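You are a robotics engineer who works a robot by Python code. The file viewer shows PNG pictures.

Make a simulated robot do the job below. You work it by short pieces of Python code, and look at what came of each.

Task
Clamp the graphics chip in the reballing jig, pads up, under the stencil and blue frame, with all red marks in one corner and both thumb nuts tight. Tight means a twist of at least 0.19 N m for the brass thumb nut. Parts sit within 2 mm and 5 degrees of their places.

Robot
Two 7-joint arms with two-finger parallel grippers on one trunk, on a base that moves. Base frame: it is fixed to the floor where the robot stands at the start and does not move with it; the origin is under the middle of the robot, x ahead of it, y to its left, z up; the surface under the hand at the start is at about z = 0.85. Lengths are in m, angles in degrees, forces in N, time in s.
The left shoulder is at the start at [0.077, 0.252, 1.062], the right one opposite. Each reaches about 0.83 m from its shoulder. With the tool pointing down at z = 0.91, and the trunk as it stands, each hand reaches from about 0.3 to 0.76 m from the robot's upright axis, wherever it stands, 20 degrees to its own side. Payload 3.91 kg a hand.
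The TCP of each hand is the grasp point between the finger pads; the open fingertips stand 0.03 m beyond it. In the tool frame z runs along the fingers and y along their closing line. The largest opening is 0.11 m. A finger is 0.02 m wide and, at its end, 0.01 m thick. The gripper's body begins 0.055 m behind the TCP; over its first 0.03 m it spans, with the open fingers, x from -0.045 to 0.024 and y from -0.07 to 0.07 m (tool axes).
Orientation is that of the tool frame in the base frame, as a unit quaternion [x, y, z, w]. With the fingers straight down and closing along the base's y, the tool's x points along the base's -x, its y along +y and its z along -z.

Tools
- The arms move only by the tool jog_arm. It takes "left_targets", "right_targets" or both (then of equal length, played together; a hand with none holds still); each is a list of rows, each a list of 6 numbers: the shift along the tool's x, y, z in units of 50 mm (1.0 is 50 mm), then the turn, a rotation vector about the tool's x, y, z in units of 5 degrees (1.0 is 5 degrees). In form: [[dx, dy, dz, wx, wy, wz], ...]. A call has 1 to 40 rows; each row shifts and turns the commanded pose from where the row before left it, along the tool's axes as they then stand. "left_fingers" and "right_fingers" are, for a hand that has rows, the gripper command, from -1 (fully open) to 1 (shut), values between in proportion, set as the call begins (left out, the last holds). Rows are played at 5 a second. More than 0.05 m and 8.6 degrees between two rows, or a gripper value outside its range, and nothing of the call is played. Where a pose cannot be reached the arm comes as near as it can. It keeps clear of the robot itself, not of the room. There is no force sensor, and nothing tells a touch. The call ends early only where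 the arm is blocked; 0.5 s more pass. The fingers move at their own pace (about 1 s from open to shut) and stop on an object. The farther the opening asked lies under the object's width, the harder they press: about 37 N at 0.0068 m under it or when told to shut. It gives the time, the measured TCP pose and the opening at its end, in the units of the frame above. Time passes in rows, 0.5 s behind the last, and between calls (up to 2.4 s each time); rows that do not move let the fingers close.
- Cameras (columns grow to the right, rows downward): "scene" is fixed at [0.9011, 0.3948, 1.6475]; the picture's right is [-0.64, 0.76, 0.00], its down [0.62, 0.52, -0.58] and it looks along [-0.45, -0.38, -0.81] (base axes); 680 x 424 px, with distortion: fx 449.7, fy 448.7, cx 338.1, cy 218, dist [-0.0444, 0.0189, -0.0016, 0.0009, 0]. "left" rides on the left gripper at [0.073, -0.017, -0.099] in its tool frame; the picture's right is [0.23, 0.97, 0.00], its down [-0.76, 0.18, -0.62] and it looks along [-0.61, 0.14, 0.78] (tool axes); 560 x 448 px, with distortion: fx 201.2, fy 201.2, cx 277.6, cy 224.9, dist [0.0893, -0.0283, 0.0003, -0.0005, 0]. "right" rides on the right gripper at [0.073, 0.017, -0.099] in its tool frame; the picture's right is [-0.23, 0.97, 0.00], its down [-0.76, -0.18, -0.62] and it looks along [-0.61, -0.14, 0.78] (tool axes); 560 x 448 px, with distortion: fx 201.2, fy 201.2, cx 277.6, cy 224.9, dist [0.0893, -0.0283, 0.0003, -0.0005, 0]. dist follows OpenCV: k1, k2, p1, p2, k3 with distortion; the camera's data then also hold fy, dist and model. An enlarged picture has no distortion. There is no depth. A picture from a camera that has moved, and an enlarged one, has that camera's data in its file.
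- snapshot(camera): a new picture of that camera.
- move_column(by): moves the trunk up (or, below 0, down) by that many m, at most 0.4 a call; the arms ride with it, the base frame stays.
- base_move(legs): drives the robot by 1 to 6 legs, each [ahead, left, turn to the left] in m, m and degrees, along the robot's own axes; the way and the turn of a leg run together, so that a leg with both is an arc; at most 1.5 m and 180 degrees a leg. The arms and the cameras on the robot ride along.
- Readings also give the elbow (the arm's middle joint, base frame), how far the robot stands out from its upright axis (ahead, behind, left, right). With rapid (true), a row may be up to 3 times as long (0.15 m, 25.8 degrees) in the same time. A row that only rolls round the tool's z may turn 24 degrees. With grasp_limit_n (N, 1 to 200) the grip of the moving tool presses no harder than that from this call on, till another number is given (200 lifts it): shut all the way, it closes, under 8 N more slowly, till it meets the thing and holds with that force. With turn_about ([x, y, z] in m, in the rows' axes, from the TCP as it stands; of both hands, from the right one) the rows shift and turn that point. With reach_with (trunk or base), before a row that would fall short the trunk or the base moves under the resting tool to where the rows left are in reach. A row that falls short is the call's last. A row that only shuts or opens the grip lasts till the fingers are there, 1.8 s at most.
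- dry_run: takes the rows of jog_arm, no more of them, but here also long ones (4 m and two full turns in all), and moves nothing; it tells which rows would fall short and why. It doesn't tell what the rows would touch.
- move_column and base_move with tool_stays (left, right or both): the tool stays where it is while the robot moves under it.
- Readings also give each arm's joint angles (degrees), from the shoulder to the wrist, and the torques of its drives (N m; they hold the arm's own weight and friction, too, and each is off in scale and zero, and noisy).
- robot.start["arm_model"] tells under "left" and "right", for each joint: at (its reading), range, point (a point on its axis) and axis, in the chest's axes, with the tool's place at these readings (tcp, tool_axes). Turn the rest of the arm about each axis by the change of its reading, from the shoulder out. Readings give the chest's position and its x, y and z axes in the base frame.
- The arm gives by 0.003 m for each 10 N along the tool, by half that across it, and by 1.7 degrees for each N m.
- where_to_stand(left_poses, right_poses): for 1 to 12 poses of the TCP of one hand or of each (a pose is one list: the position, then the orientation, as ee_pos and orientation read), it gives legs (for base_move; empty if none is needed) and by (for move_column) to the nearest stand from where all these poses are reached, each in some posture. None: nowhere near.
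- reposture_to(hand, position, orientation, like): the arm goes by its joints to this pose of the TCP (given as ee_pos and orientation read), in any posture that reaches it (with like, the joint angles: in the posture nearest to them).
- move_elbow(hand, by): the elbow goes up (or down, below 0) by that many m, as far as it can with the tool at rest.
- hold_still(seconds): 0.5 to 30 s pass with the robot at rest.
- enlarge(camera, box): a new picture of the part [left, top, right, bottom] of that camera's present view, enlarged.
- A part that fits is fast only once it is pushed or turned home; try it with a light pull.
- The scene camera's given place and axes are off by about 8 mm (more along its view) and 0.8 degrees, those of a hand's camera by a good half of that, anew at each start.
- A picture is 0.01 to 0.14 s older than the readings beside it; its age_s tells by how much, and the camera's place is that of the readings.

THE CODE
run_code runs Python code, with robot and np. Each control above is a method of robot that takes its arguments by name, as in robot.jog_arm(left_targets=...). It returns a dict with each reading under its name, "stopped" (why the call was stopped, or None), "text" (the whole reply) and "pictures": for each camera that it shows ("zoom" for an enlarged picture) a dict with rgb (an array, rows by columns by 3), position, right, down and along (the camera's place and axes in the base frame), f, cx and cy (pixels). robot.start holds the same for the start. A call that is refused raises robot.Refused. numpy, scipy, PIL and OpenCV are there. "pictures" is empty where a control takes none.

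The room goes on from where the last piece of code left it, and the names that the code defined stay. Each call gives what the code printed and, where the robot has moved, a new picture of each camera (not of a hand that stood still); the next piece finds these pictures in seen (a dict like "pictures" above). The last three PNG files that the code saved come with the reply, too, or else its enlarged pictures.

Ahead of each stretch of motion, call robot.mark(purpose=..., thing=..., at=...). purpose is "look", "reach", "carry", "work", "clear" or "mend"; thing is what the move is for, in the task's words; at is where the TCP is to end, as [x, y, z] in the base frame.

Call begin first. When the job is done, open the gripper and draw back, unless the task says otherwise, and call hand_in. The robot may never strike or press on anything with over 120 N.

Request:
begin()

```text
The code runs in /workdir/runs/start0.
t: 0.0
left_ee_pos: [0.3926, 0.2486, 1.206]
left_orientation: [0.0, 1.0, 0.0, 0.0]
left_finger_gap: 0.11
left_joint angles: [17.2, 140.7, 50.0, 99.6, 143.0, -99.9, 44.4]
left_joint torques: [10.83, 4.08, 6.12, -6.15, 0.04, 0.01, -0.07]
left_elbow: [0.1669, 0.4458, 1.3173]
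right_ee_pos: [0.4217, -0.0925, 1.1761]
right_orientation: [0.003, 1.0, 0.001, 0.0]
right_finger_gap: 0.1099
right_joint angles: [150.9, 23.0, -72.4, 92.2, -59.6, 115.2, -99.5]
right_joint torques: [14.97, -0.51, 5.31, -4.13, 0.16, 0.09, 0.05]
right_elbow: [0.3477, -0.356, 1.2228]
trunk travel left (down, up): [-0.325, 0.189]
robot x, y, heading: [0.0008, -0.004, 0.3]
stands out: [0.469, 0.311, 0.526, 0.428]
chest position: [0.0596, 0.0004, 1.0718]
chest axes: [[0.8457, 0.0, -0.5337], [0.0, 1.0, 0.0], [0.5337, 0.0, 0.8457]]
at 0 s; pictures: scene, right, left
```

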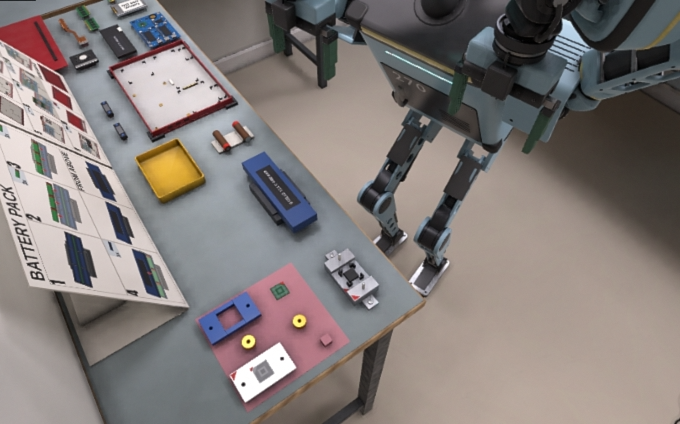

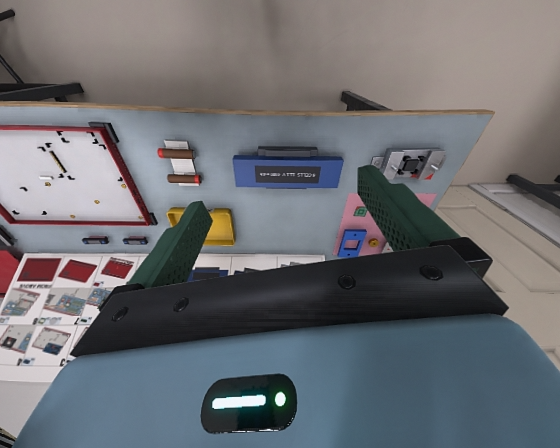

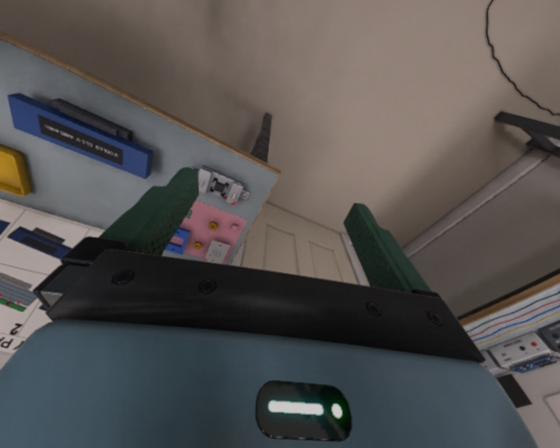

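```python
import json
print({k:(v if k not in('pictures','text') else None) for k,v in robot.start.items()})
for k,p in robot.start['pictures'].items(): print(k,{a:b for a,b in p.items() if a!='rgb'})
z1=robot.enlarge(camera='scene',box=[305,235,395,320])
z2=robot.enlarge(camera='scene',box=[190,255,360,415])
print(z1['text']); print({a:(b if a!='rgb' else b.shape) for a,b in z1['pictures']['zoom'].items()})
```

```text
{'stopped': None, 'text': None, 't': 0.0, 'left_ee_pos': [0.3926, 0.2486, 1.206], 'left_orientation': [0.0, 1.0, 0.0, 0.0], 'left_finger_gap': 0.11, 'left_joint angles': [17.2, 140.7, 50.0, 99.6, 143.0, -99.9, 44.4], 'left_joint torques': [10.83, 4.08, 6.12, -6.15, 0.04, 0.01, -0.07], 'left_elbow': [0.1669, 0.4458, 1.3173], 'right_ee_pos': [0.4217, -0.0925, 1.1761], 'right_orientation': [0.003, 1.0, 0.001, 0.0], 'right_finger_gap': 0.1099, 'right_joint angles': [150.9, 23.0, -72.4, 92.2, -59.6, 115.2, -99.5], 'right_joint torques': [14.97, -0.51, 5.31, -4.13, 0.16, 0.09, 0.05], 'right_elbow': [0.3477, -0.356, 1.2228], 'trunk travel left (down, up)': [-0.325, 0.189], 'robot x, y, heading': [0.0008, -0.004, 0.3], 'stands out': [0.469, 0.311, 0.526, 0.428], 'chest position': [0.0596, 0.0004, 1.0718], 'chest axes': [[0.8457, 0.0, -0.5337], [0.0, 1.0, 0.0], [0.5337, 0.0, 0.8457]], 'pictures': None, 'arm_model': {'left': {'at': [17.2, 140.71, 49.95, 99.55, 143.03, -99.94, 44.42], 'range': [[-66.0, 170.0], [-23.0, 147.0], [-147.0, 147.0], [2.0, 144.0], [-164.0, 164.0], [-115.0, 115.0], [-172.0, 172.0]], 'point': [[0.02, 0.182, 0.0], [0.02, 0.252, 0.0], [-0.0028, 0.3152, 0.0738], [-0.042, 0.445, 0.2657], [0.003, 0.393, 0.3421], [0.108, 0.249, 0.451], [0.1374, 0.249, 0.4045]], 'axis': [[0.0, -1.0, 0.0], [0.9553, 0.0, 0.2956], [0.2288, -0.6332, -0.7394], [0.8517,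 0.498, -0.1629], [-0.5028, 0.6893, -0.5216], [-0.5918, -0.7143, -0.3736], [-0.5339, 0.0001, 0.8456]], 'slides': [False, False, False, False, False, False, False], 'tcp': [0.2095, 0.249, 0.2904], 'tool_axes': [[-0.8456, -0.0002, -0.5339], [-0.0001, 1.0, -0.0002], [0.5339, -0.0001, -0.8456]]}, 'right': {'at': [150.89, 23.02, -72.44, 92.18, -59.6, 115.16, -99.51], 'range': [[-66.0, 170.0], [-23.0, 147.0], [-147.0, 147.0], [2.0, 144.0], [-164.0, 164.0], [-115.0, 115.0], [-172.0, 172.0]], 'point': [[0.02, -0.182, 0.0], [0.02, -0.252, 0.0], [0.0647, -0.291, 0.0803], [0.1665, -0.3558, 0.2818], [0.1701, -0.2789, 0.3498], [0.1494, -0.0926, 0.4421], [0.1787, -0.0925, 0.3956]], 'axis': [[0.0, -1.0, 0.0], [0.8737, 0.0, -0.4864], [0.4477, -0.3911, 0.8041], [-0.8904, -0.2777, 0.3607], [-0.0992, 0.8917, 0.4416], [-0.8337, 0.1678, -0.5261], [0.5339, 0.0013, -0.8456]], 'slides': [False, False, False, False, False, False, False], 'tcp': [0.2508, -0.0924, 0.2814], 'tool_axes': [[-0.8456, 0.0027, -0.5339], [0.0016, 1.0, 0.0025], [0.5339, 0.0013, -0.8456]]}}}
scene {'position': array([0.9011, 0.3948, 1.6475]), 'right': array([-0.6447,  0.7644,  0.    ]), 'down': array([ 0.6214,  0.5241, -0.5824]), 'along': array([-0.4452, -0.3755, -0.8129]), 'f': 449.7, 'cx': 338.1, 'cy': 218.0, 'fy': 448.7, 'dist': array([-0.0444,  0.0189, -0.0016,  0.0009,  0.    ]), 'model': 'radial', 'age_s': 0.135}
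right {'position': array([ 0.3492, -0.075 ,  1.2764]), 'right': array([0.2294, 0.9733, 0.0021]), 'down': array([ 0.7611, -0.1808,  0.6229]), 'along': array([ 0.6066, -0.1413, -0.7823]), 'f': 201.2, 'cx': 277.6, 'cy': 224.9, 'fy': 201.2, 'dist': array([ 0.0893, -0.0283,  0.0003, -0.0005,  0.    ]), 'model': 'radial', 'age_s': 0.132}
left {'position': array([0.3188, 0.2312, 1.304 ]), 'right': array([-2.269e-01,  9.739e-01,  1.000e-04]), 'down': array([0.7607, 0.1772, 0.6245]), 'along': array([ 0.6082,  0.1417, -0.781 ]), 'f': 201.2, 'cx': 277.6, 'cy': 224.9, 'fy': 201.2, 'dist': array([ 0.0893, -0.0283,  0.0003, -0.0005,  0.    ]), 'model': 'radial', 'age_s': 0.11}
4.95 times; it has an f, cx and cy of its own
{'position': array([0.9011, 0.3948, 1.6475]), 'right': array([-0.6447,  0.7644,  0.    ]), 'down': array([ 0.6214,  0.5241, -0.5824]), 'along': array([-0.4452, -0.3755, -0.8129]), 'f': 2224.7, 'cx': 281.0, 'cy': -84.5, 'age_s': 0.135, 'rgb': (423, 680, 3)}
at 0 s; pictures: 002_zoom.png, 003_zoom.png
```

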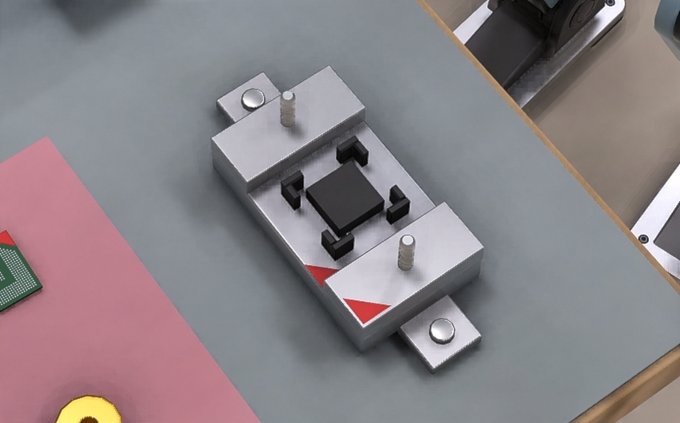

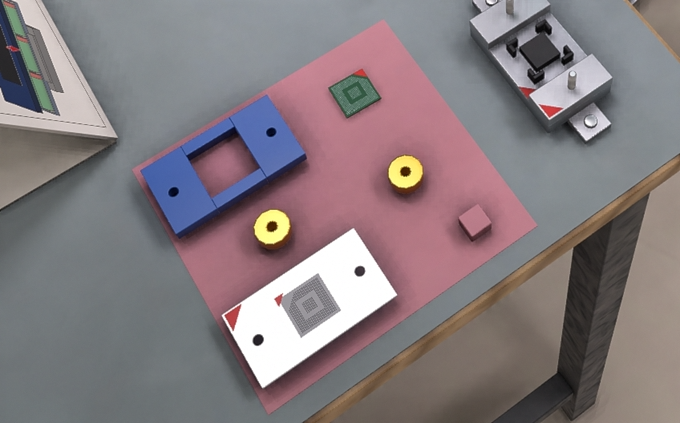

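```python
from PIL import Image
import cv2
Z={}
def zoom(cam,box,name=None):
    r=robot.enlarge(camera=cam,box=box); p=r['pictures']['zoom']
    if name: Z[name]=p
    return p
zoom('scene',[255,272,315,310],'chip')
zoom('scene',[190,285,275,355],'frame')
zoom('scene',[220,335,305,410],'sten')
```

```text
at 0 s; pictures: 004_zoom.png, 005_zoom.png, 006_zoom.png
```

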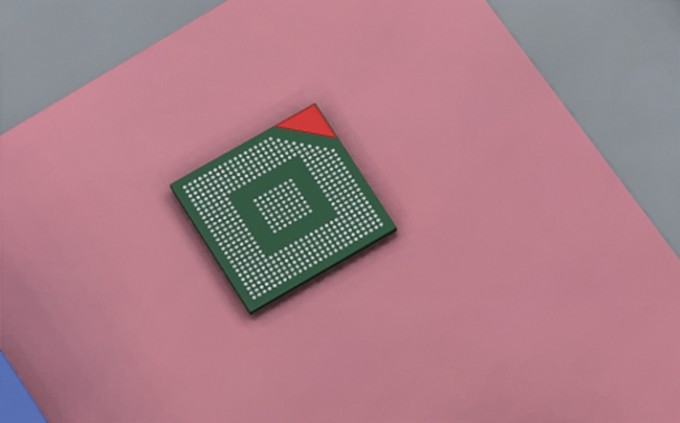

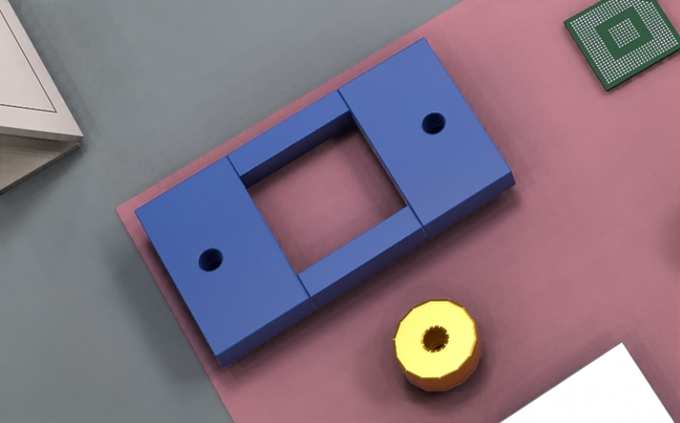

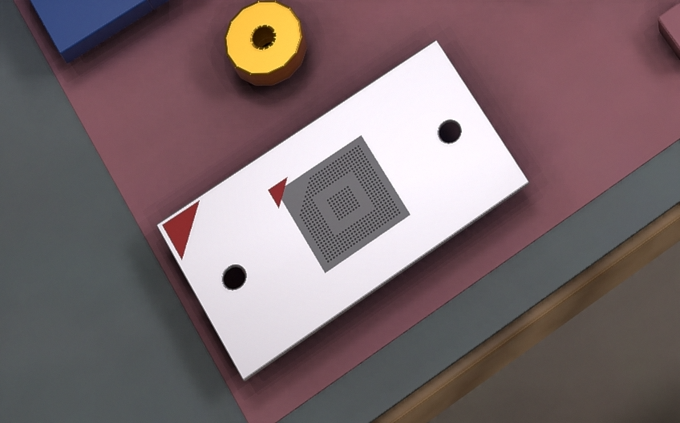

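```python
zoom('scene',[280,305,345,352],'nut1')
zoom('left',[160,150,290,280],'L0')
zoom('right',[325,135,465,265],'R0')
```

```text
at 0 s; pictures: 007_zoom.png, 008_zoom.png, 009_zoom.png
```

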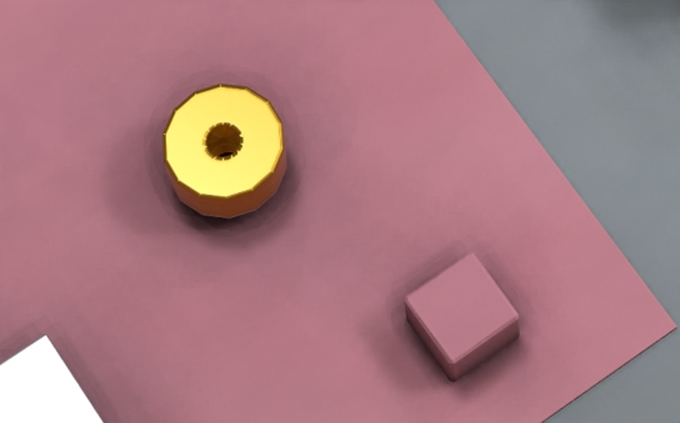

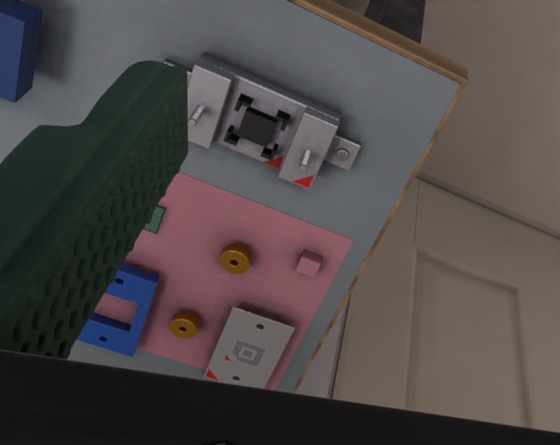

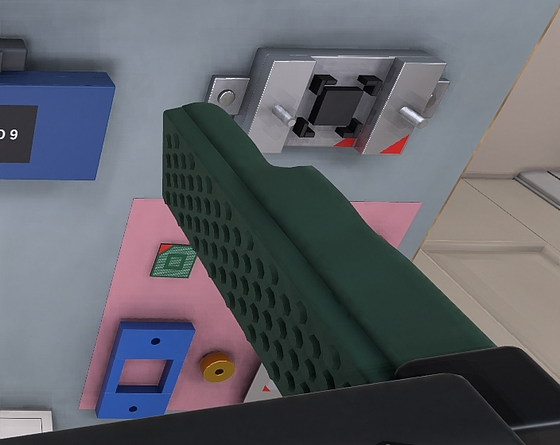

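```python
zoom('scene',[315,240,390,315],'jigS')
zoom('left',[190,155,265,215],'jigL')
zoom('right',[365,135,455,195],'jigR')
for k in ['jigS','jigL','jigR']: print(k,{a:(b if a!='rgb' else b.shape) for a,b in Z[k].items()})
```

```text
jigS {'position': array([0.9011, 0.3948, 1.6475]), 'right': array([-0.6447,  0.7644,  0.    ]), 'down': array([ 0.6214,  0.5241, -0.5824]), 'along': array([-0.4452, -0.3755, -0.8129]), 'f': 2520.5, 'cx': 259.0, 'cy': -123.6, 'age_s': 0.135, 'rgb': (423, 680, 3)}
jigL {'position': array([0.3188, 0.2312, 1.304 ]), 'right': array([-2.269e-01,  9.739e-01,  1.000e-04]), 'down': array([0.7607, 0.1772, 0.6245]), 'along': array([ 0.6082,  0.1417, -0.781 ]), 'f': 1507.9, 'cx': 649.6, 'cy': 518.5, 'age_s': 0.11, 'rgb': (445, 560, 3)}
jigR {'position': array([ 0.3492, -0.075 ,  1.2764]), 'right': array([0.2294, 0.9733, 0.0021]), 'down': array([ 0.7611, -0.1808,  0.6229]), 'along': array([ 0.6066, -0.1413, -0.7823]), 'f': 1339.8, 'cx': -566.5, 'cy': 609.1, 'age_s': 0.132, 'rgb': (445, 560, 3)}
at 0 s; pictures: 010_zoom.png, 011_zoom.png, 012_zoom.png
```

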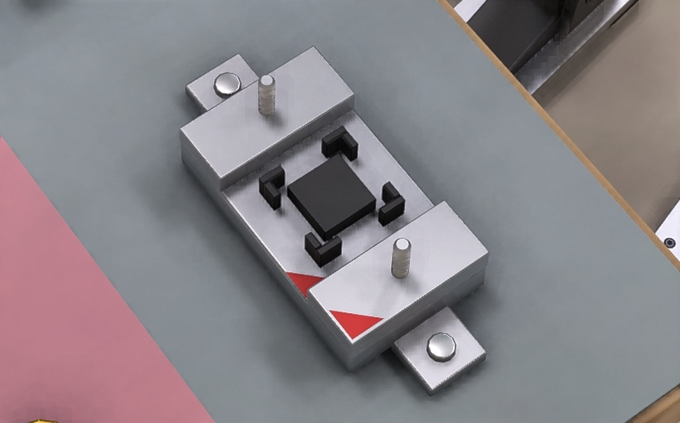

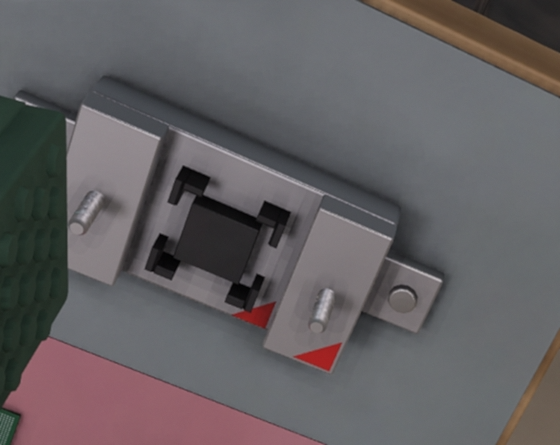

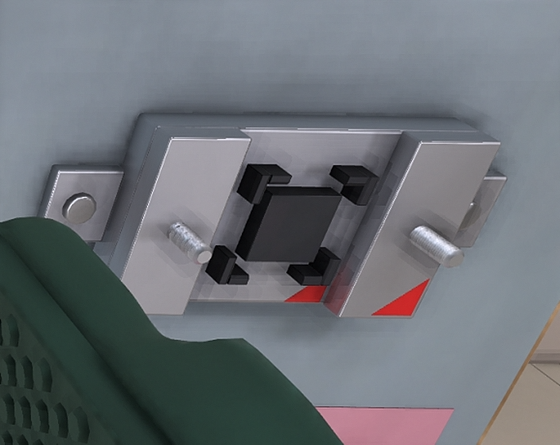

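```python
from scipy.spatial.transform import Rotation as Rot
from scipy.optimize import least_squares
np.set_printoptions(precision=4,suppress=True,linewidth=160)
def ray(p,uv):
    u,v=uv
    if 'dist' in p and p.get('dist') is not None:
        K=np.array([[p['f'],0,p['cx']],[0,p.get('fy',p['f']),p['cy']],[0,0,1]])
        x,y=cv2.undistortPoints(np.array([[[u,v]]],float),K,np.array(p['dist']))[0,0]
    else: x,y=(u-p['cx'])/p['f'],(v-p['cy'])/p['f']
    d=np.array(p['along'])+x*np.array(p['right'])+y*np.array(p['down'])
    return np.array(p['position'],float),d/np.linalg.norm(d)
def onz(p,uv,z):
    o,d=ray(p,uv); return o+d*(z-o[2])/d[2]
def tri(obs):
    A=np.zeros((3,3));b=np.zeros(3);rs=[ray(p,uv) for p,uv in obs]
    for o,d in rs:
        M=np.eye(3)-np.outer(d,d);A+=M;b+=M@o
    X=np.linalg.solve(A,b)
    return X,[round(1000*np.linalg.norm(np.cross(X-o,d)),1) for o,d in rs]
def proj(p,X):
    X=np.atleast_2d(X)-p['position']
    c=np.stack([X@p['right'],X@p['down'],X@p['along']],1)
    x=c[:,0]/c[:,2];y=c[:,1]/c[:,2]
    if p.get('dist') is not None:
        k1,k2,p1,p2,k3=p['dist'];r2=x*x+y*y;s=1+k1*r2+k2*r2*r2+k3*r2**3
        x,y=x*s+2*p1*x*y+p2*(r2+2*x*x),y*s+p1*(r2+2*y*y)+2*p2*x*y
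    return np.stack([p['f']*x+p['cx'],p.get('fy',p['f'])*y+p['cy']],1)
J={'sA':[(267,80),(77,227),(204,257)],'sB':[(402,244),(317,326),(455,259)],
'Bpp':[(353,340),(331,372),(413,316)],'Bmp':[(489,251),(394,237),(499,143)],'Bmi':[(445,202),(321,208),(421,143)],'Bpi':[(308,290),(265,347),(339,316)],
'Amo':[(314,46),(83,104),(171,138)],'Ami':[(354,94),(160,137),(251,139)],'Api':[(221,178),(112,282),(183,314)]}
for k,v in J.items():
    print(k,*tri(list(zip([Z['jigS'],Z['jigL'],Z['jigR']],v))), tri(list(zip([Z['jigL'],Z['jigR']],v[1:]))))
```

```text
sA [0.5605 0.1111 0.9049] [np.float64(2.6), np.float64(4.0), np.float64(2.7)] (array([0.5661, 0.1126, 0.8962]), [np.float64(0.2), np.float64(0.2)])
sB [0.579  0.1838 0.9037] [np.float64(1.9), np.float64(2.9), np.float64(2.6)] (array([0.584 , 0.1859, 0.8967]), [np.float64(0.3), np.float64(0.3)])
Bpp [0.6084 0.188  0.8847] [np.float64(1.7), np.float64(2.8), np.float64(2.3)] (array([0.6135, 0.19  , 0.8779]), [np.float64(0.1), np.float64(0.1)])
Bmp [0.5543 0.2019 0.8843] [np.float64(2.3), np.float64(2.9), np.float64(3.3)] (array([0.5596, 0.2043, 0.8759]), [np.float64(0.1), np.float64(0.1)])
Bmi [0.5491 0.1792 0.8846] [np.float64(2.2), np.float64(2.7), np.float64(3.0)] (array([0.5539, 0.181 , 0.8769]), [np.float64(0.1), np.float64(0.1)])
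Bpi [0.6038 0.1654 0.884 ] [np.float64(2.0), np.float64(3.3), np.float64(2.3)] (array([0.6091, 0.1676, 0.8765]), [np.float64(0.4), np.float64(0.4)])
Amo [0.5306 0.1072 0.8856] [np.float64(2.7), np.float64(4.2), np.float64(3.1)] (array([0.536 , 0.1086, 0.8758]), [np.float64(0.4), np.float64(0.4)])
Ami [0.5363 0.1299 0.8853] [np.float64(2.4), np.float64(3.5), np.float64(2.8)] (array([0.5412, 0.1314, 0.8767]), [np.float64(0.2), np.float64(0.2)])
Api [0.5907 0.1163 0.8845] [np.float64(2.2), np.float64(3.5), np.float64(2.2)] (array([0.5959, 0.1178, 0.8767]), [np.float64(0.1), np.float64(0.1)])
at 0 s; pictures: none, as the robot has not moved
```

```python
zoom('left',[165,205,255,275],'matL')
zoom('right',[335,195,405,260],'matR')
zoom('scene',[195,258,355,410],'matS')
```

```text
at 0 s; pictures: 013_zoom.png, 014_zoom.png, 015_zoom.png
```

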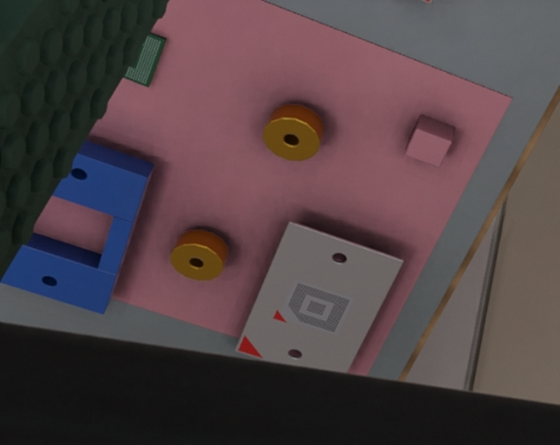

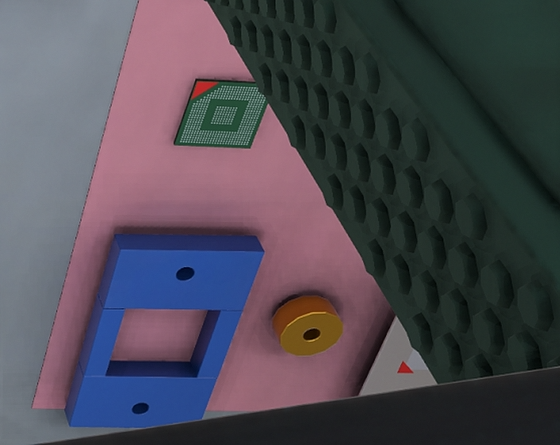

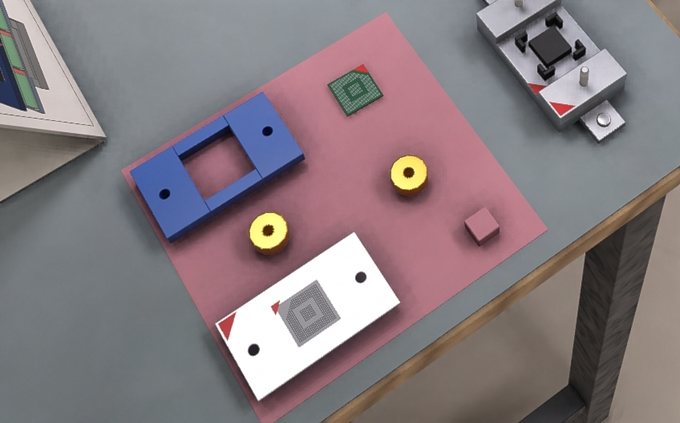

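```python
P={
'nut1':[('nut1',(224,141)),('matL',(291,139))],
'nut2':[('frame',(435,339)),('matL',(196,262)),('matR',(312,334))],
'fh1':[('frame',(433,123)),('matL',(79,174)),('matR',(185,273))],
'fh2':[('frame',(210,259)),('matL',(49,281)),('matR',(140,408))],
'sh1':[('sten',(450,131)),('matL',(339,258))],
'sh2':[('sten',(234,277)),('matL',(295,353))],
's_a':[('sten',(436,41)),('matL',(290,222))],
's_b':[('sten',(528,181)),('matL',(403,261))],
's_r':[('sten',(158,224)),('matL',(237,350))],
'c_red':[('chip',(316,103)),('matR',(195,80))],
'c_l':[('chip',(171,186)),('matR',(174,145))],
'c_b':[('chip',(251,312)),('matR',(249,147)),('matL',(148,86))],
'c_r':[('chip',(397,229)),('matL',(166,39))],
'f_a':[('frame',(424,38)),('matR',(113,249))],
'f_b':[('frame',(513,172)),('matR',(263,251)),('matL',(149,177))],
'f_c':[('frame',(219,356)),('matL',(106,313))],
'f_d':[('frame',(135,211)),('matR',(72,426))],
'mat1':[('matS',(546,231)),('matL',(511,98))],
'mat2':[('matS',(122,171)),('matR',(33,408))],
'blk':[('nut1',(473,253)),('matL',(417,128))],
}
for k,v in P.items(): print(k,*tri([(Z[a],uv) for a,uv in v]))
```

```text
nut1 [0.6999 0.1356 0.8756] [np.float64(2.5), np.float64(2.5)]
nut2 [0.7873 0.0933 0.8735] [np.float64(3.3), np.float64(3.4), np.float64(0.5)]
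fh1 [0.7407 0.0435 0.8755] [np.float64(3.9), np.float64(4.3), np.float64(1.0)]
fh2 [0.8144 0.0249 0.875 ] [np.float64(4.5), np.float64(4.2), np.float64(1.0)]
sh1 [0.77   0.1593 0.8732] [np.float64(2.4), np.float64(2.4)]
sh2 [0.8442 0.1405 0.8717] [np.float64(3.1), np.float64(3.1)]
s_a [0.7521 0.1359 0.8731] [np.float64(2.8), np.float64(2.8)]
s_b [0.7654 0.1886 0.8729] [np.float64(2.3), np.float64(2.3)]
s_r [0.8485 0.1117 0.872 ] [np.float64(3.7), np.float64(3.7)]
c_red [0.658  0.049  0.8646] [np.float64(0.3), np.float64(0.3)]
c_l [0.6857 0.0414 0.8646] [np.float64(0.8), np.float64(0.8)]
c_b [0.6945 0.0707 0.8627] [np.float64(3.0), np.float64(1.2), np.float64(3.9)]
c_r [0.6669 0.0802 0.8649] [np.float64(3.2), np.float64(3.2)]
f_a [0.7215 0.0159 0.8753] [np.float64(0.6), np.float64(0.6)]
f_b [0.7362 0.0732 0.8748] [np.float64(3.2), np.float64(1.3), np.float64(4.3)]
f_c [0.8323 0.0499 0.875 ] [np.float64(4.3), np.float64(4.3)]
f_d [ 0.818  -0.0058  0.8767] [np.float64(2.8), np.float64(2.8)]
mat1 [0.6675 0.2258 0.8607] [np.float64(1.1), np.float64(1.1)]
mat2 [ 0.8198 -0.0186  0.8615] [np.float64(2.3), np.float64(2.3)]
blk [0.684  0.1883 0.8722] [np.float64(1.7), np.float64(1.7)]
at 0 s; pictures: none, as the robot has not moved
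```

```python
zoom('left',[90,150,230,270],'fingL1')
zoom('left',[320,190,460,310],'fingL2')
zoom('scene',[420,30,600,180],'fingS')
S0=robot.start['pictures']['scene']
for uv in [(425,302),(235,92),(290,160),(262,424)]: print('edge',onz(S0,uv,0.855))
for uv in [(405,235),(385,250),(445,262),(420,292),(370,412)]: print('floor',onz(S0,uv,0.0))
def Rpsi(psi): return Rot.from_euler('z',psi,degrees=True)*Rot.from_quat([0,1,0,0])
def pose(x,y,z,psi): return [x,y,z]+list(Rpsi(psi).as_quat())
poses=[pose(0.68,0.06,0.885,-104),pose(0.575,0.148,0.90,76),pose(0.81,0.15,0.89,-14),pose(0.81,0.15,0.96,-14),pose(0.78,0.035,0.89,-14),pose(0.78,0.035,0.96,-14),pose(0.79,0.093,0.89,0),pose(0.70,0.136,0.89,0),pose(0.565,0.112,0.92,-150),pose(0.565,0.112,0.92,100)]
r=robot.where_to_stand(left_poses=poses);print(r['text'])
r=robot.where_to_stand(right_poses=poses);print(r['text'])
```

```text
edge [0.5116 0.2841 0.855 ]
edge [ 0.3246 -0.4599  0.855 ]
edge [ 0.4106 -0.1695  0.855 ]
edge [0.8676 0.2025 0.855 ]
floor [-0.1201 -0.0823  0.    ]
floor [-0.0015 -0.1032  0.    ]
floor [-0.1168  0.1265  0.    ]
floor [0.0675 0.1245 0.    ]
floor [0.5617 0.2527 0.    ]
legs: [[0.225, -0.075, 0.0]]
by: 0.0
legs: [[0.225, 0.15, 0.0], [0.0, 0.0, 15.0]]
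by: 0.0
at 0 s; pictures: scene, 016_zoom.png, 017_zoom.png, 018_zoom.png
```

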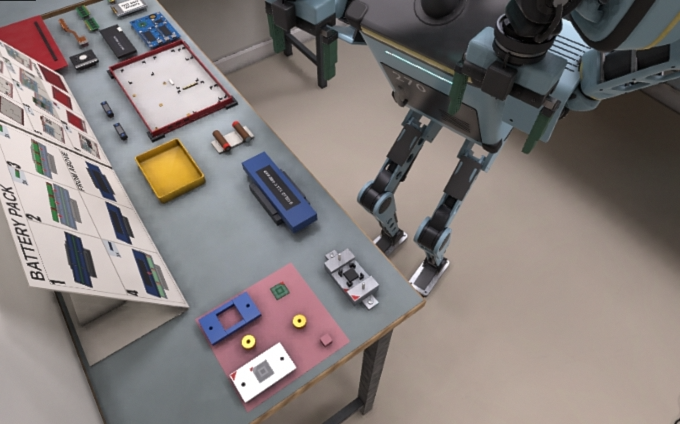

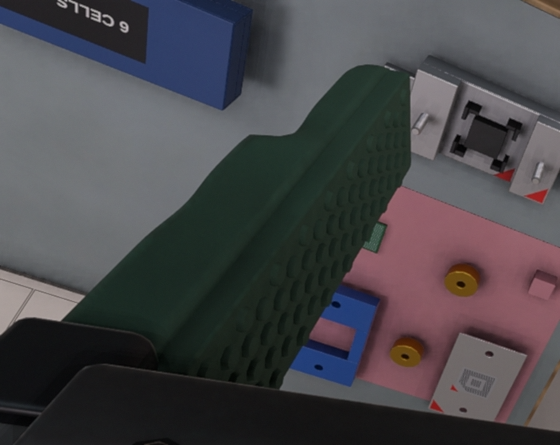

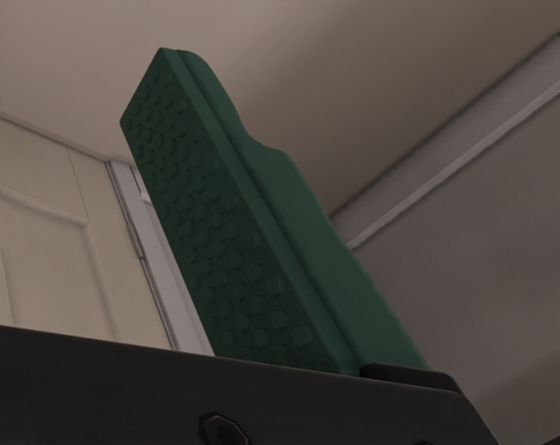

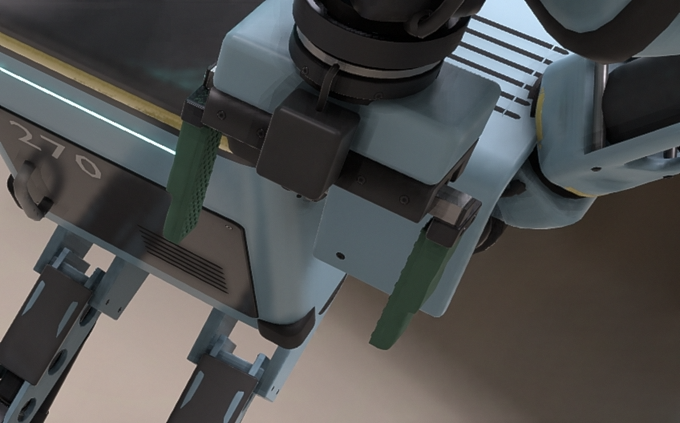

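```python
st=robot.start
Tp=np.array(st['left_ee_pos']);TR=Rot.from_quat(st['left_orientation'])
for nm,y in [('fingL1',-0.055),('fingL2',0.055)]:
    print(nm,proj(Z[nm],Tp+TR.apply([[0.01,y,0.03],[-0.01,y,0.03]])))
for nm,uvs,y in [('fingL1',[(408,72),(410,165)],-0.055),('fingL2',[(161,47),(120,123)],0.055)]:
    for uv in uvs:
        o,d=ray(Z[nm],uv);o=TR.inv().apply(o-Tp);d=TR.inv().apply(d)
        print(o+d*(0.03-o[2])/d[2], o+d*(y-o[1])/d[1])
AM=st['arm_model']
def fk(q,hand='left'):
    m=AM[hand];R=np.eye(3);t=np.zeros(3);pts=[]
    for i in range(7):
        a=np.array(m['axis'][i]);a/=np.linalg.norm(a);p=np.array(m['point'][i])
        pts.append(R@p+t)
        Ri=Rot.from_rotvec(a*np.radians(q[i]-m['at'][i])).as_matrix()
        t=R@(p-Ri@p)+t;R=R@Ri
    return R@np.array(m['tcp'])+t,R@np.array(m['tool_axes']).T,np.array(pts)
CP=np.array(st['chest position']);CA=np.array(st['chest axes']).T
p,R,pts=fk(AM['left']['at']);print(CP+CA@p,CA@R,CP+pts@CA.T)
def rows_to(p0,R0,wps):
    rows=[]
    for p,R in wps:
        d=R0.inv().apply(np.array(p)-p0)/0.05;w=np.degrees((R0.inv()*R).as_rotvec())/5
        rows.append([*map(float,d),*map(float,w)]);p0=np.array(p);R0=R
    return rows
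for sh in [(0.2,-0.05),(0.225,-0.075),(0.17,-0.05)]:
    s=np.array([*sh,0])
    W=[((0.68,0.06,0.98),-104),((0.68,0.06,0.885),-104),((0.63,0.1,0.96),-14),((0.575,0.148,0.90),76),((0.81,0.15,0.96),-14),((0.81,0.15,0.89),-14),((0.575,0.148,0.92),76),((0.78,0.035,0.96),-14),((0.78,0.035,0.89),-14),((0.565,0.112,0.92),76)]
    r=robot.dry_run(left_targets=rows_to(Tp,TR,[(np.array(p)-s,Rpsi(a)) for p,a in W][:6]));print(sh,r['text'])
```

```text
fingL1 [[413.0901  61.3435]
 [413.7175 158.4411]]
fingL2 [[159.1615  36.0532]
 [116.3314 114.7038]]
[ 0.0078 -0.0559  0.03  ] [ 0.0093 -0.055   0.027 ]
[-0.0117 -0.0557  0.03  ] [-0.01   -0.055   0.0276]
[0.0077 0.0565 0.03  ] [0.0091 0.055  0.0274]
[-0.0119  0.0567  0.03  ] [-0.0099  0.055   0.0271]
[0.3918 0.2494 1.2056] [[-1.0001 -0.0002  0.0002]
 [-0.0002  1.     -0.0001]
 [-0.0002 -0.0001 -1.0001]] [[0.0765 0.1824 1.0611]
 [0.0765 0.2524 1.0611]
 [0.0966 0.3156 1.1357]
 [0.1659 0.4454 1.3189]
 [0.2447 0.3934 1.3595]
 [0.3916 0.2494 1.3956]
 [0.3917 0.2494 1.3406]]
(0.2, -0.05) left hand would fall short: row 1, 2, 3, 5, 6 (row 1: joint 2 at its end (1 is at the shoulder); short by 0.029 m and 11.0 degrees; another posture of the arm reaches the last pose; with reach_with the robot looks for a place from which the rows are in reach)
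(0.225, -0.075) every row is in reach
(0.17, -0.05) left hand would fall short: row 1, 2, 3, 5, 6 (row 1: joint 2 at its end (1 is at the shoulder); short by 0.053 m and 19.0 degrees; another posture of the arm reaches the last pose; with reach_with the robot looks for a place from which the rows are in reach)
at 0 s; pictures: scene
```

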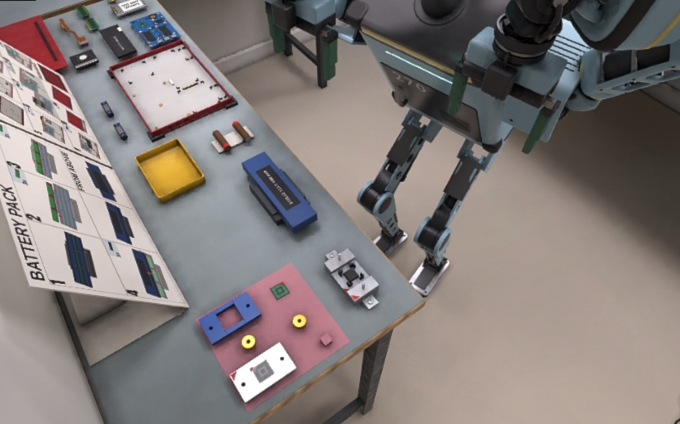

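```python
def ik_margin(p,R,hand,base,q0,CP=CP,CA=CA):
    Rb=Rot.from_euler('z',base[2],degrees=True).as_matrix()
    cp=np.array([base[0],base[1],0])+Rb@CP;ca=Rb@CA
    pl=ca.T@(np.array(p)-cp);Rl=ca.T@R.as_matrix()
    rg=np.array(AM[hand]['range'])
    def f(q):
        a,b,_=fk(q,hand)
        m=np.minimum(q-rg[:,0],rg[:,1]-q)[:6]
        return np.r_[(a-pl)*1000,np.degrees(Rot.from_matrix(Rl.T@b).as_rotvec())*5,np.exp(-m/10)]
    s=least_squares(f,q0)
    q=s.x;m=np.minimum(q-rg[:,0],rg[:,1]-q)[:6]
    return q,m.min(),np.linalg.norm(s.fun[:3]),cp+ca@fk(q,hand)[2][3]
KP=[((0.68,0.06,0.885),-14),((0.565,0.112,0.91),-14),((0.585,0.185,0.91),-14),((0.81,0.15,0.89),-14),((0.78,0.035,0.89),-14),((0.78,0.035,0.96),-14)]
for hand,bases in [('left',[(0.225,-0.075,0),(0.2,-0.1,0),(0.2,-0.15,0),(0.22,-0.05,-14),(0.2,0,-14),(0.25,0.05,-14)]),('right',[(0.225,0.15,15),(0.2,0.2,0),(0.2,0.3,0)])]:
  for b in bases:
    out=[ik_margin(p,Rpsi(a),hand,b,np.array(AM[hand]['at'],float)) for p,a in KP]
    print(hand,b,[round(o[1]) for o in out],[round(o[2],1) for o in out]);print('   ',out[1][0].round(),out[1][3],out[4][0].round(),out[4][3])
```

```text
left (0.225, -0.075, 0) [4, 4, 6, 5, -7, -8] [np.float64(0.0), np.float64(0.0), np.float64(0.0), np.float64(0.0), np.float64(0.1), np.float64(0.1)]
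    [-38. 129.  77. 140. 101. -82.  74.] [0.5235 0.4157 1.1359] [-54. 154.  88.  89.  93. -90.  49.] [0.6138 0.2952 1.0786]
left (0.2, -0.1, 0) [6, 8, 11, 4, -6, -7] [np.float64(0.0), np.float64(0.0), np.float64(0.0), np.float64(0.0), np.float64(0.1), np.float64(0.1)]
    [-34. 126.  73. 136. 101. -82.  65.] [0.4797 0.406  1.1391] [-54. 153.  88.  84.  93. -90.  43.] [0.5866 0.2757 1.0786]
left (0.2, -0.15, 0) [13, 7, 13, 9, 0, 0] [np.float64(0.0), np.float64(0.0), np.float64(0.0), np.float64(0.0), np.float64(0.0), np.float64(0.0)]
    [-24. 117.  60. 137. 101. -80.  55.] [0.4309 0.386  1.1473] [-52. 147.  85.  86.  95. -88.  39.] [0.5697 0.2608 1.0867]
left (0.22, -0.05, -14) [18, -6, -4, 23, 11, 10] [np.float64(0.0), np.float64(0.1), np.float64(0.0), np.float64(0.0), np.float64(0.0), np.float64(0.0)]
    [-25. 116.  66. 150. 102. -81.  83.] [0.5718 0.4176 1.1427] [-46. 136.  77. 102.  97. -84.  58.] [0.6553 0.3159 1.1083]
left (0.2, 0, -14) [10, 1, 0, 15, 2, 1] [np.float64(0.0), np.float64(0.0), np.float64(0.0), np.float64(0.0), np.float64(0.0), np.float64(0.0)]
    [-35. 127.  76. 143. 101. -82.  88.] [0.599  0.4162 1.1394] [-51. 145.  84.  93.  95. -88.  58.] [0.6556 0.3173 1.0902]
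left (0.25, 0.05, -14) [2, -2, -6, 13, -4, -4] [np.float64(0.0), np.float64(0.0), np.float64(0.1), np.float64(0.0), np.float64(0.0), np.float64(0.0)]
    [-44. 141.  87. 146. 101. -84. 106.] [0.6921 0.392  1.1256] [-53. 151.  87.  99.  94. -89.  69.] [0.7133 0.3364 1.0836]
right (0.225, 0.15, 15) [18, 4, 17, 33, 31, 25] [np.float64(0.0), np.float64(0.0), np.float64(0.0), np.float64(0.0), np.float64(0.0), np.float64(0.0)]
    [137.  37. -96. 140. -80.  83. -50.] [ 0.6746 -0.1748  1.1312] [ 136.   50. -105.  107.  -83.   84.  -96.] [ 0.6481 -0.2424  1.1096]
right (0.2, 0.2, 0) [34, 16, 28, 33, 33, 28] [np.float64(0.0), np.float64(0.0), np.float64(0.0), np.float64(0.0), np.float64(0.0), np.float64(0.0)]
    [137.  30. -97. 128. -80.  83. -70.] [ 0.5695 -0.1947  1.1343] [ 135.   30. -105.   85.  -78.   82. -113.] [ 0.5744 -0.1919  1.1181]
right (0.2, 0.3, 0) [31, 8, 17, 33, 32, 26] [np.float64(0.0), np.float64(0.0), np.float64(0.0), np.float64(0.0), np.float64(0.0), np.float64(0.0)]
    [138.  51. -99. 136. -81.  85. -82.] [ 0.5033 -0.1897  1.1207] [ 135.   42. -106.   88.  -80.   83. -123.] [ 0.5378 -0.1535  1.1122]
at 0 s; pictures: none, as the robot has not moved
```

```python
KP=[((0.68,0.06,0.885),-14),((0.565,0.112,0.91),-14),((0.575,0.148,0.90),-14),((0.585,0.185,0.91),-14),((0.81,0.15,0.89),-14),((0.78,0.035,0.89),-14)]
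for b in [(0.18,0.2,0),(0.18,0.15,0),(0.18,0.12,0),(0.2,0.12,0),(0.18,0.15,8),(0.17,0.12,10),(0.2,0.08,10)]:
    out=[ik_margin(p,Rpsi(a),'right',b,np.array(AM['right']['at'],float)) for p,a in KP]
    print(b,[round(o[1]) for o in out],'j7',[round(o[0][6]) for o in out],'j4',[round(o[0][3]) for o in out])
Tp=np.array(st['right_ee_pos']);TR=Rot.from_quat(st['right_orientation'])
for sh in [(0.18,0.15),(0.2,0.12)]:
    s=np.array([*sh,0])
    W=[((0.68,0.06,0.98),-104),((0.68,0.06,0.885),-104),((0.63,0.1,0.96),-14),((0.575,0.148,0.90),76),((0.81,0.15,0.96),-14),((0.81,0.15,0.89),-14),((0.575,0.148,0.92),76),((0.78,0.035,0.96),-14),((0.78,0.035,0.89),-14),((0.575,0.148,0.92),76)]
    r=robot.dry_run(right_targets=rows_to(Tp,TR,[(np.array(p)-s,Rpsi(a)) for p,a in W][:8]));print(sh,r['text'])
```

```text
(0.18, 0.2, 0) [34, 19, 25, 32, 30, 33] j7 [-97, -73, -72, -73, -117, -116] j4 [105, 125, 119, 112, 58, 79]
(0.18, 0.15, 0) [34, 25, 31, 32, 21, 34] j7 [-93, -70, -70, -71, -117, -113] j4 [101, 119, 113, 105, 48, 76]
(0.18, 0.12, 0) [35, 29, 33, 26, 15, 34] j7 [-91, -69, -69, -71, -118, -112] j4 [98, 115, 108, 100, 40, 73]
(0.2, 0.12, 0) [35, 26, 32, 26, 19, 34] j7 [-88, -65, -65, -67, -112, -107] j4 [103, 118, 112, 103, 51, 79]
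(0.18, 0.15, 8) [33, 17, 24, 31, 33, 33] j7 [-88, -64, -64, -65, -109, -107] j4 [110, 127, 120, 113, 65, 87]
(0.17, 0.12, 10) [34, 21, 28, 33, 33, 33] j7 [-86, -63, -63, -65, -109, -106] j4 [107, 123, 116, 109, 60, 85]
(0.2, 0.08, 10) [34, 22, 30, 31, 30, 33] j7 [-79, -56, -57, -60, -103, -98] j4 [109, 122, 114, 106, 63, 89]
(0.18, 0.15) every row is in reach
(0.2, 0.12) every row is in reach
at 0 s; pictures: scene
```

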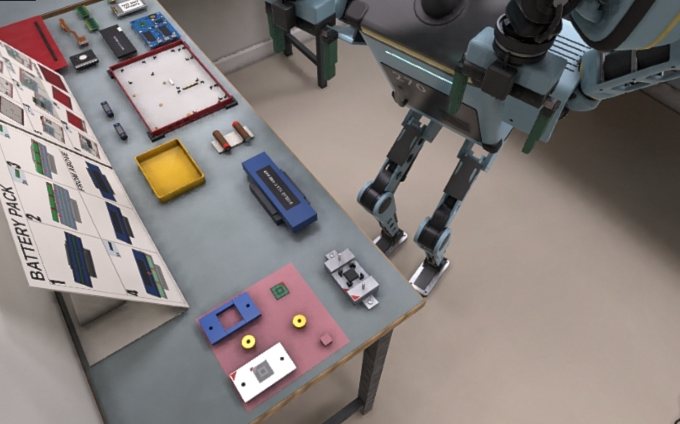

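```python
LOG=[]
def show(r,hand='right'):
    global CUR
    CUR=r;LOG.append({k:v for k,v in r.items() if k not in('pictures','text')})
    R=Rot.from_quat(r[hand+'_orientation']);e=(R*Rot.from_quat([0,1,0,0]).inv()).as_euler('ZYX',degrees=True)
    print('t',r['t'],'stopped',r['stopped'],'pos',r[hand+'_ee_pos'],'psi/tilt',e.round(2),'gap',r[hand+'_finger_gap'],'\n  q',r[hand+'_joint angles'],'tau',r[hand+'_joint torques'],'chest',r['chest position'])
robot.mark(purpose='reach',thing='graphics chip',at=[0.632,0.038,1.176])
r=robot.base_move(legs=[[0.21,0.13,0]]);print(r['text']);show(r)
```

```text
t: 2.2
left_ee_pos: [0.6037, 0.378, 1.2069]
left_orientation: [0.001, 1.0, 0.0, 0.0]
left_finger_gap: 0.11
left_joint angles: [17.2, 140.7, 49.9, 99.6, 143.0, -99.9, 44.4]
left_joint torques: [10.88, 4.48, 6.3, -6.59, 0.02, -0.04, -0.11]
left_elbow: [0.3782, 0.5748, 1.3208]
right_ee_pos: [0.6327, 0.0385, 1.1775]
right_orientation: [0.003, 1.0, 0.001, 0.0]
right_finger_gap: 0.1099
right_joint angles: [150.9, 23.0, -72.4, 92.2, -59.6, 115.2, -99.5]
right_joint torques: [15.69, -0.16, 5.18, -4.69, 0.2, 0.14, 0.03]
right_elbow: [0.5601, -0.228, 1.2215]
trunk travel left (down, up): [-0.325, 0.189]
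robot x, y, heading: [0.213, 0.1331, 0.2]
stands out: [0.469, 0.311, 0.526, 0.428]
chest position: [0.2706, 0.1313, 1.0741]
chest axes: [[0.8455, -0.0017, -0.5339], [0.0019, 1.0, -0.0002], [0.5339, -0.0008, 0.8455]]
t 2.2 stopped None pos [0.6327, 0.0385, 1.1775] psi/tilt [-0.34  0.    0.11] gap 0.1099 
  q [150.9, 23.0, -72.4, 92.2, -59.6, 115.2, -99.5] tau [15.69, -0.16, 5.18, -4.69, 0.2, 0.14, 0.03] chest [0.2706, 0.1313, 1.0741]
at 2 s; pictures: scene, right, left
```

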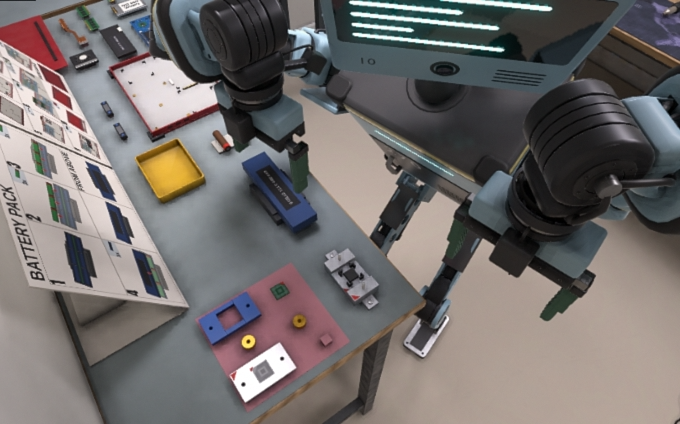

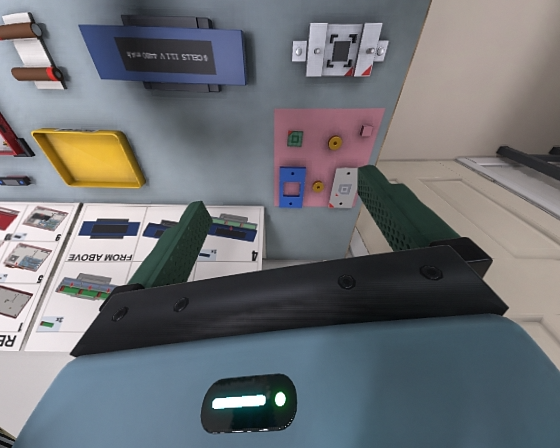

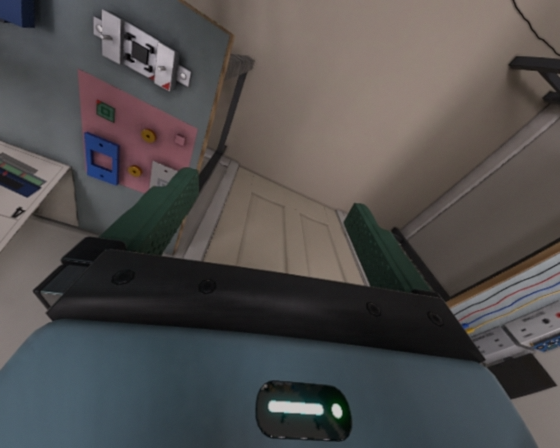

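```python
ZP={}
for k in Z: ZP[k]=st
def zoom(cam,box,name=None):
    r=robot.enlarge(camera=cam,box=box); p=r['pictures']['zoom']
    if name: Z[name]=p;ZP[name]=CUR;ZC[name]=cam
    return p
ZC={k:('left' if k.endswith('L') or k.startswith('fingL') or k=='L0' else 'right' if k.endswith('R') or k=='R0' else 'scene') for k in Z}
print(ZC)
zoom('right',[290,12,392,88],'jigR1')
zoom('right',[270,100,390,215],'matR1')
zoom('left',[90,8,195,92],'jigL1')
```

```text
{'chip': 'scene', 'frame': 'scene', 'sten': 'scene', 'nut1': 'scene', 'L0': 'left', 'R0': 'right', 'jigS': 'scene', 'jigL': 'left', 'jigR': 'right', 'matL': 'left', 'matR': 'right', 'matS': 'scene', 'fingL1': 'left', 'fingL2': 'left', 'fingS': 'scene'}
at 2 s; pictures: 031_zoom.png, 032_zoom.png, 033_zoom.png
```

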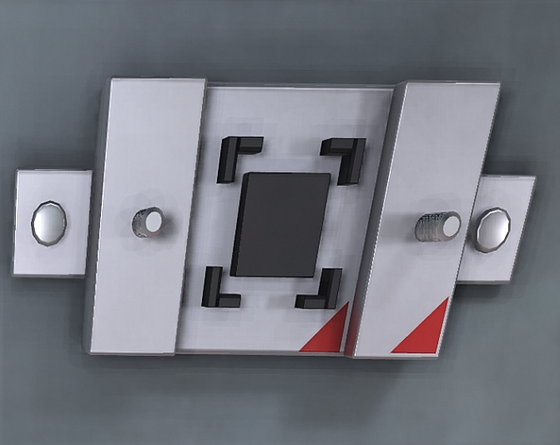

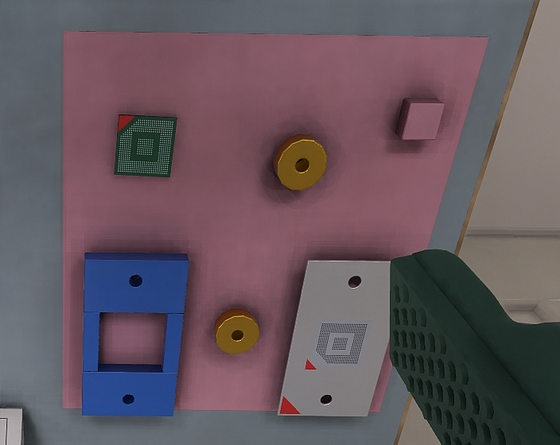

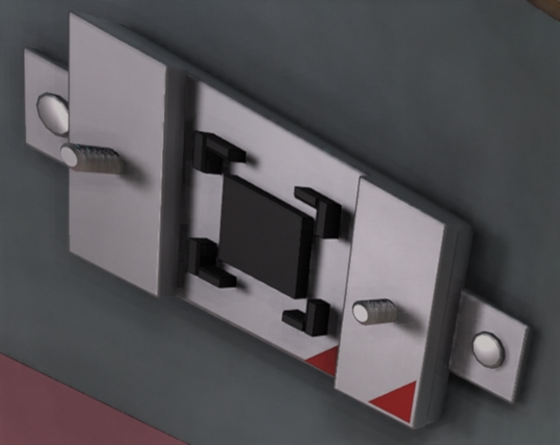

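```python
zoom('right',[160,180,250,252],'fingR1')
zoom('right',[335,150,425,222],'fingR2')
zoom('left',[72,85,200,190],'matL1')
```

```text
at 2 s; pictures: 034_zoom.png, 035_zoom.png, 036_zoom.png
```

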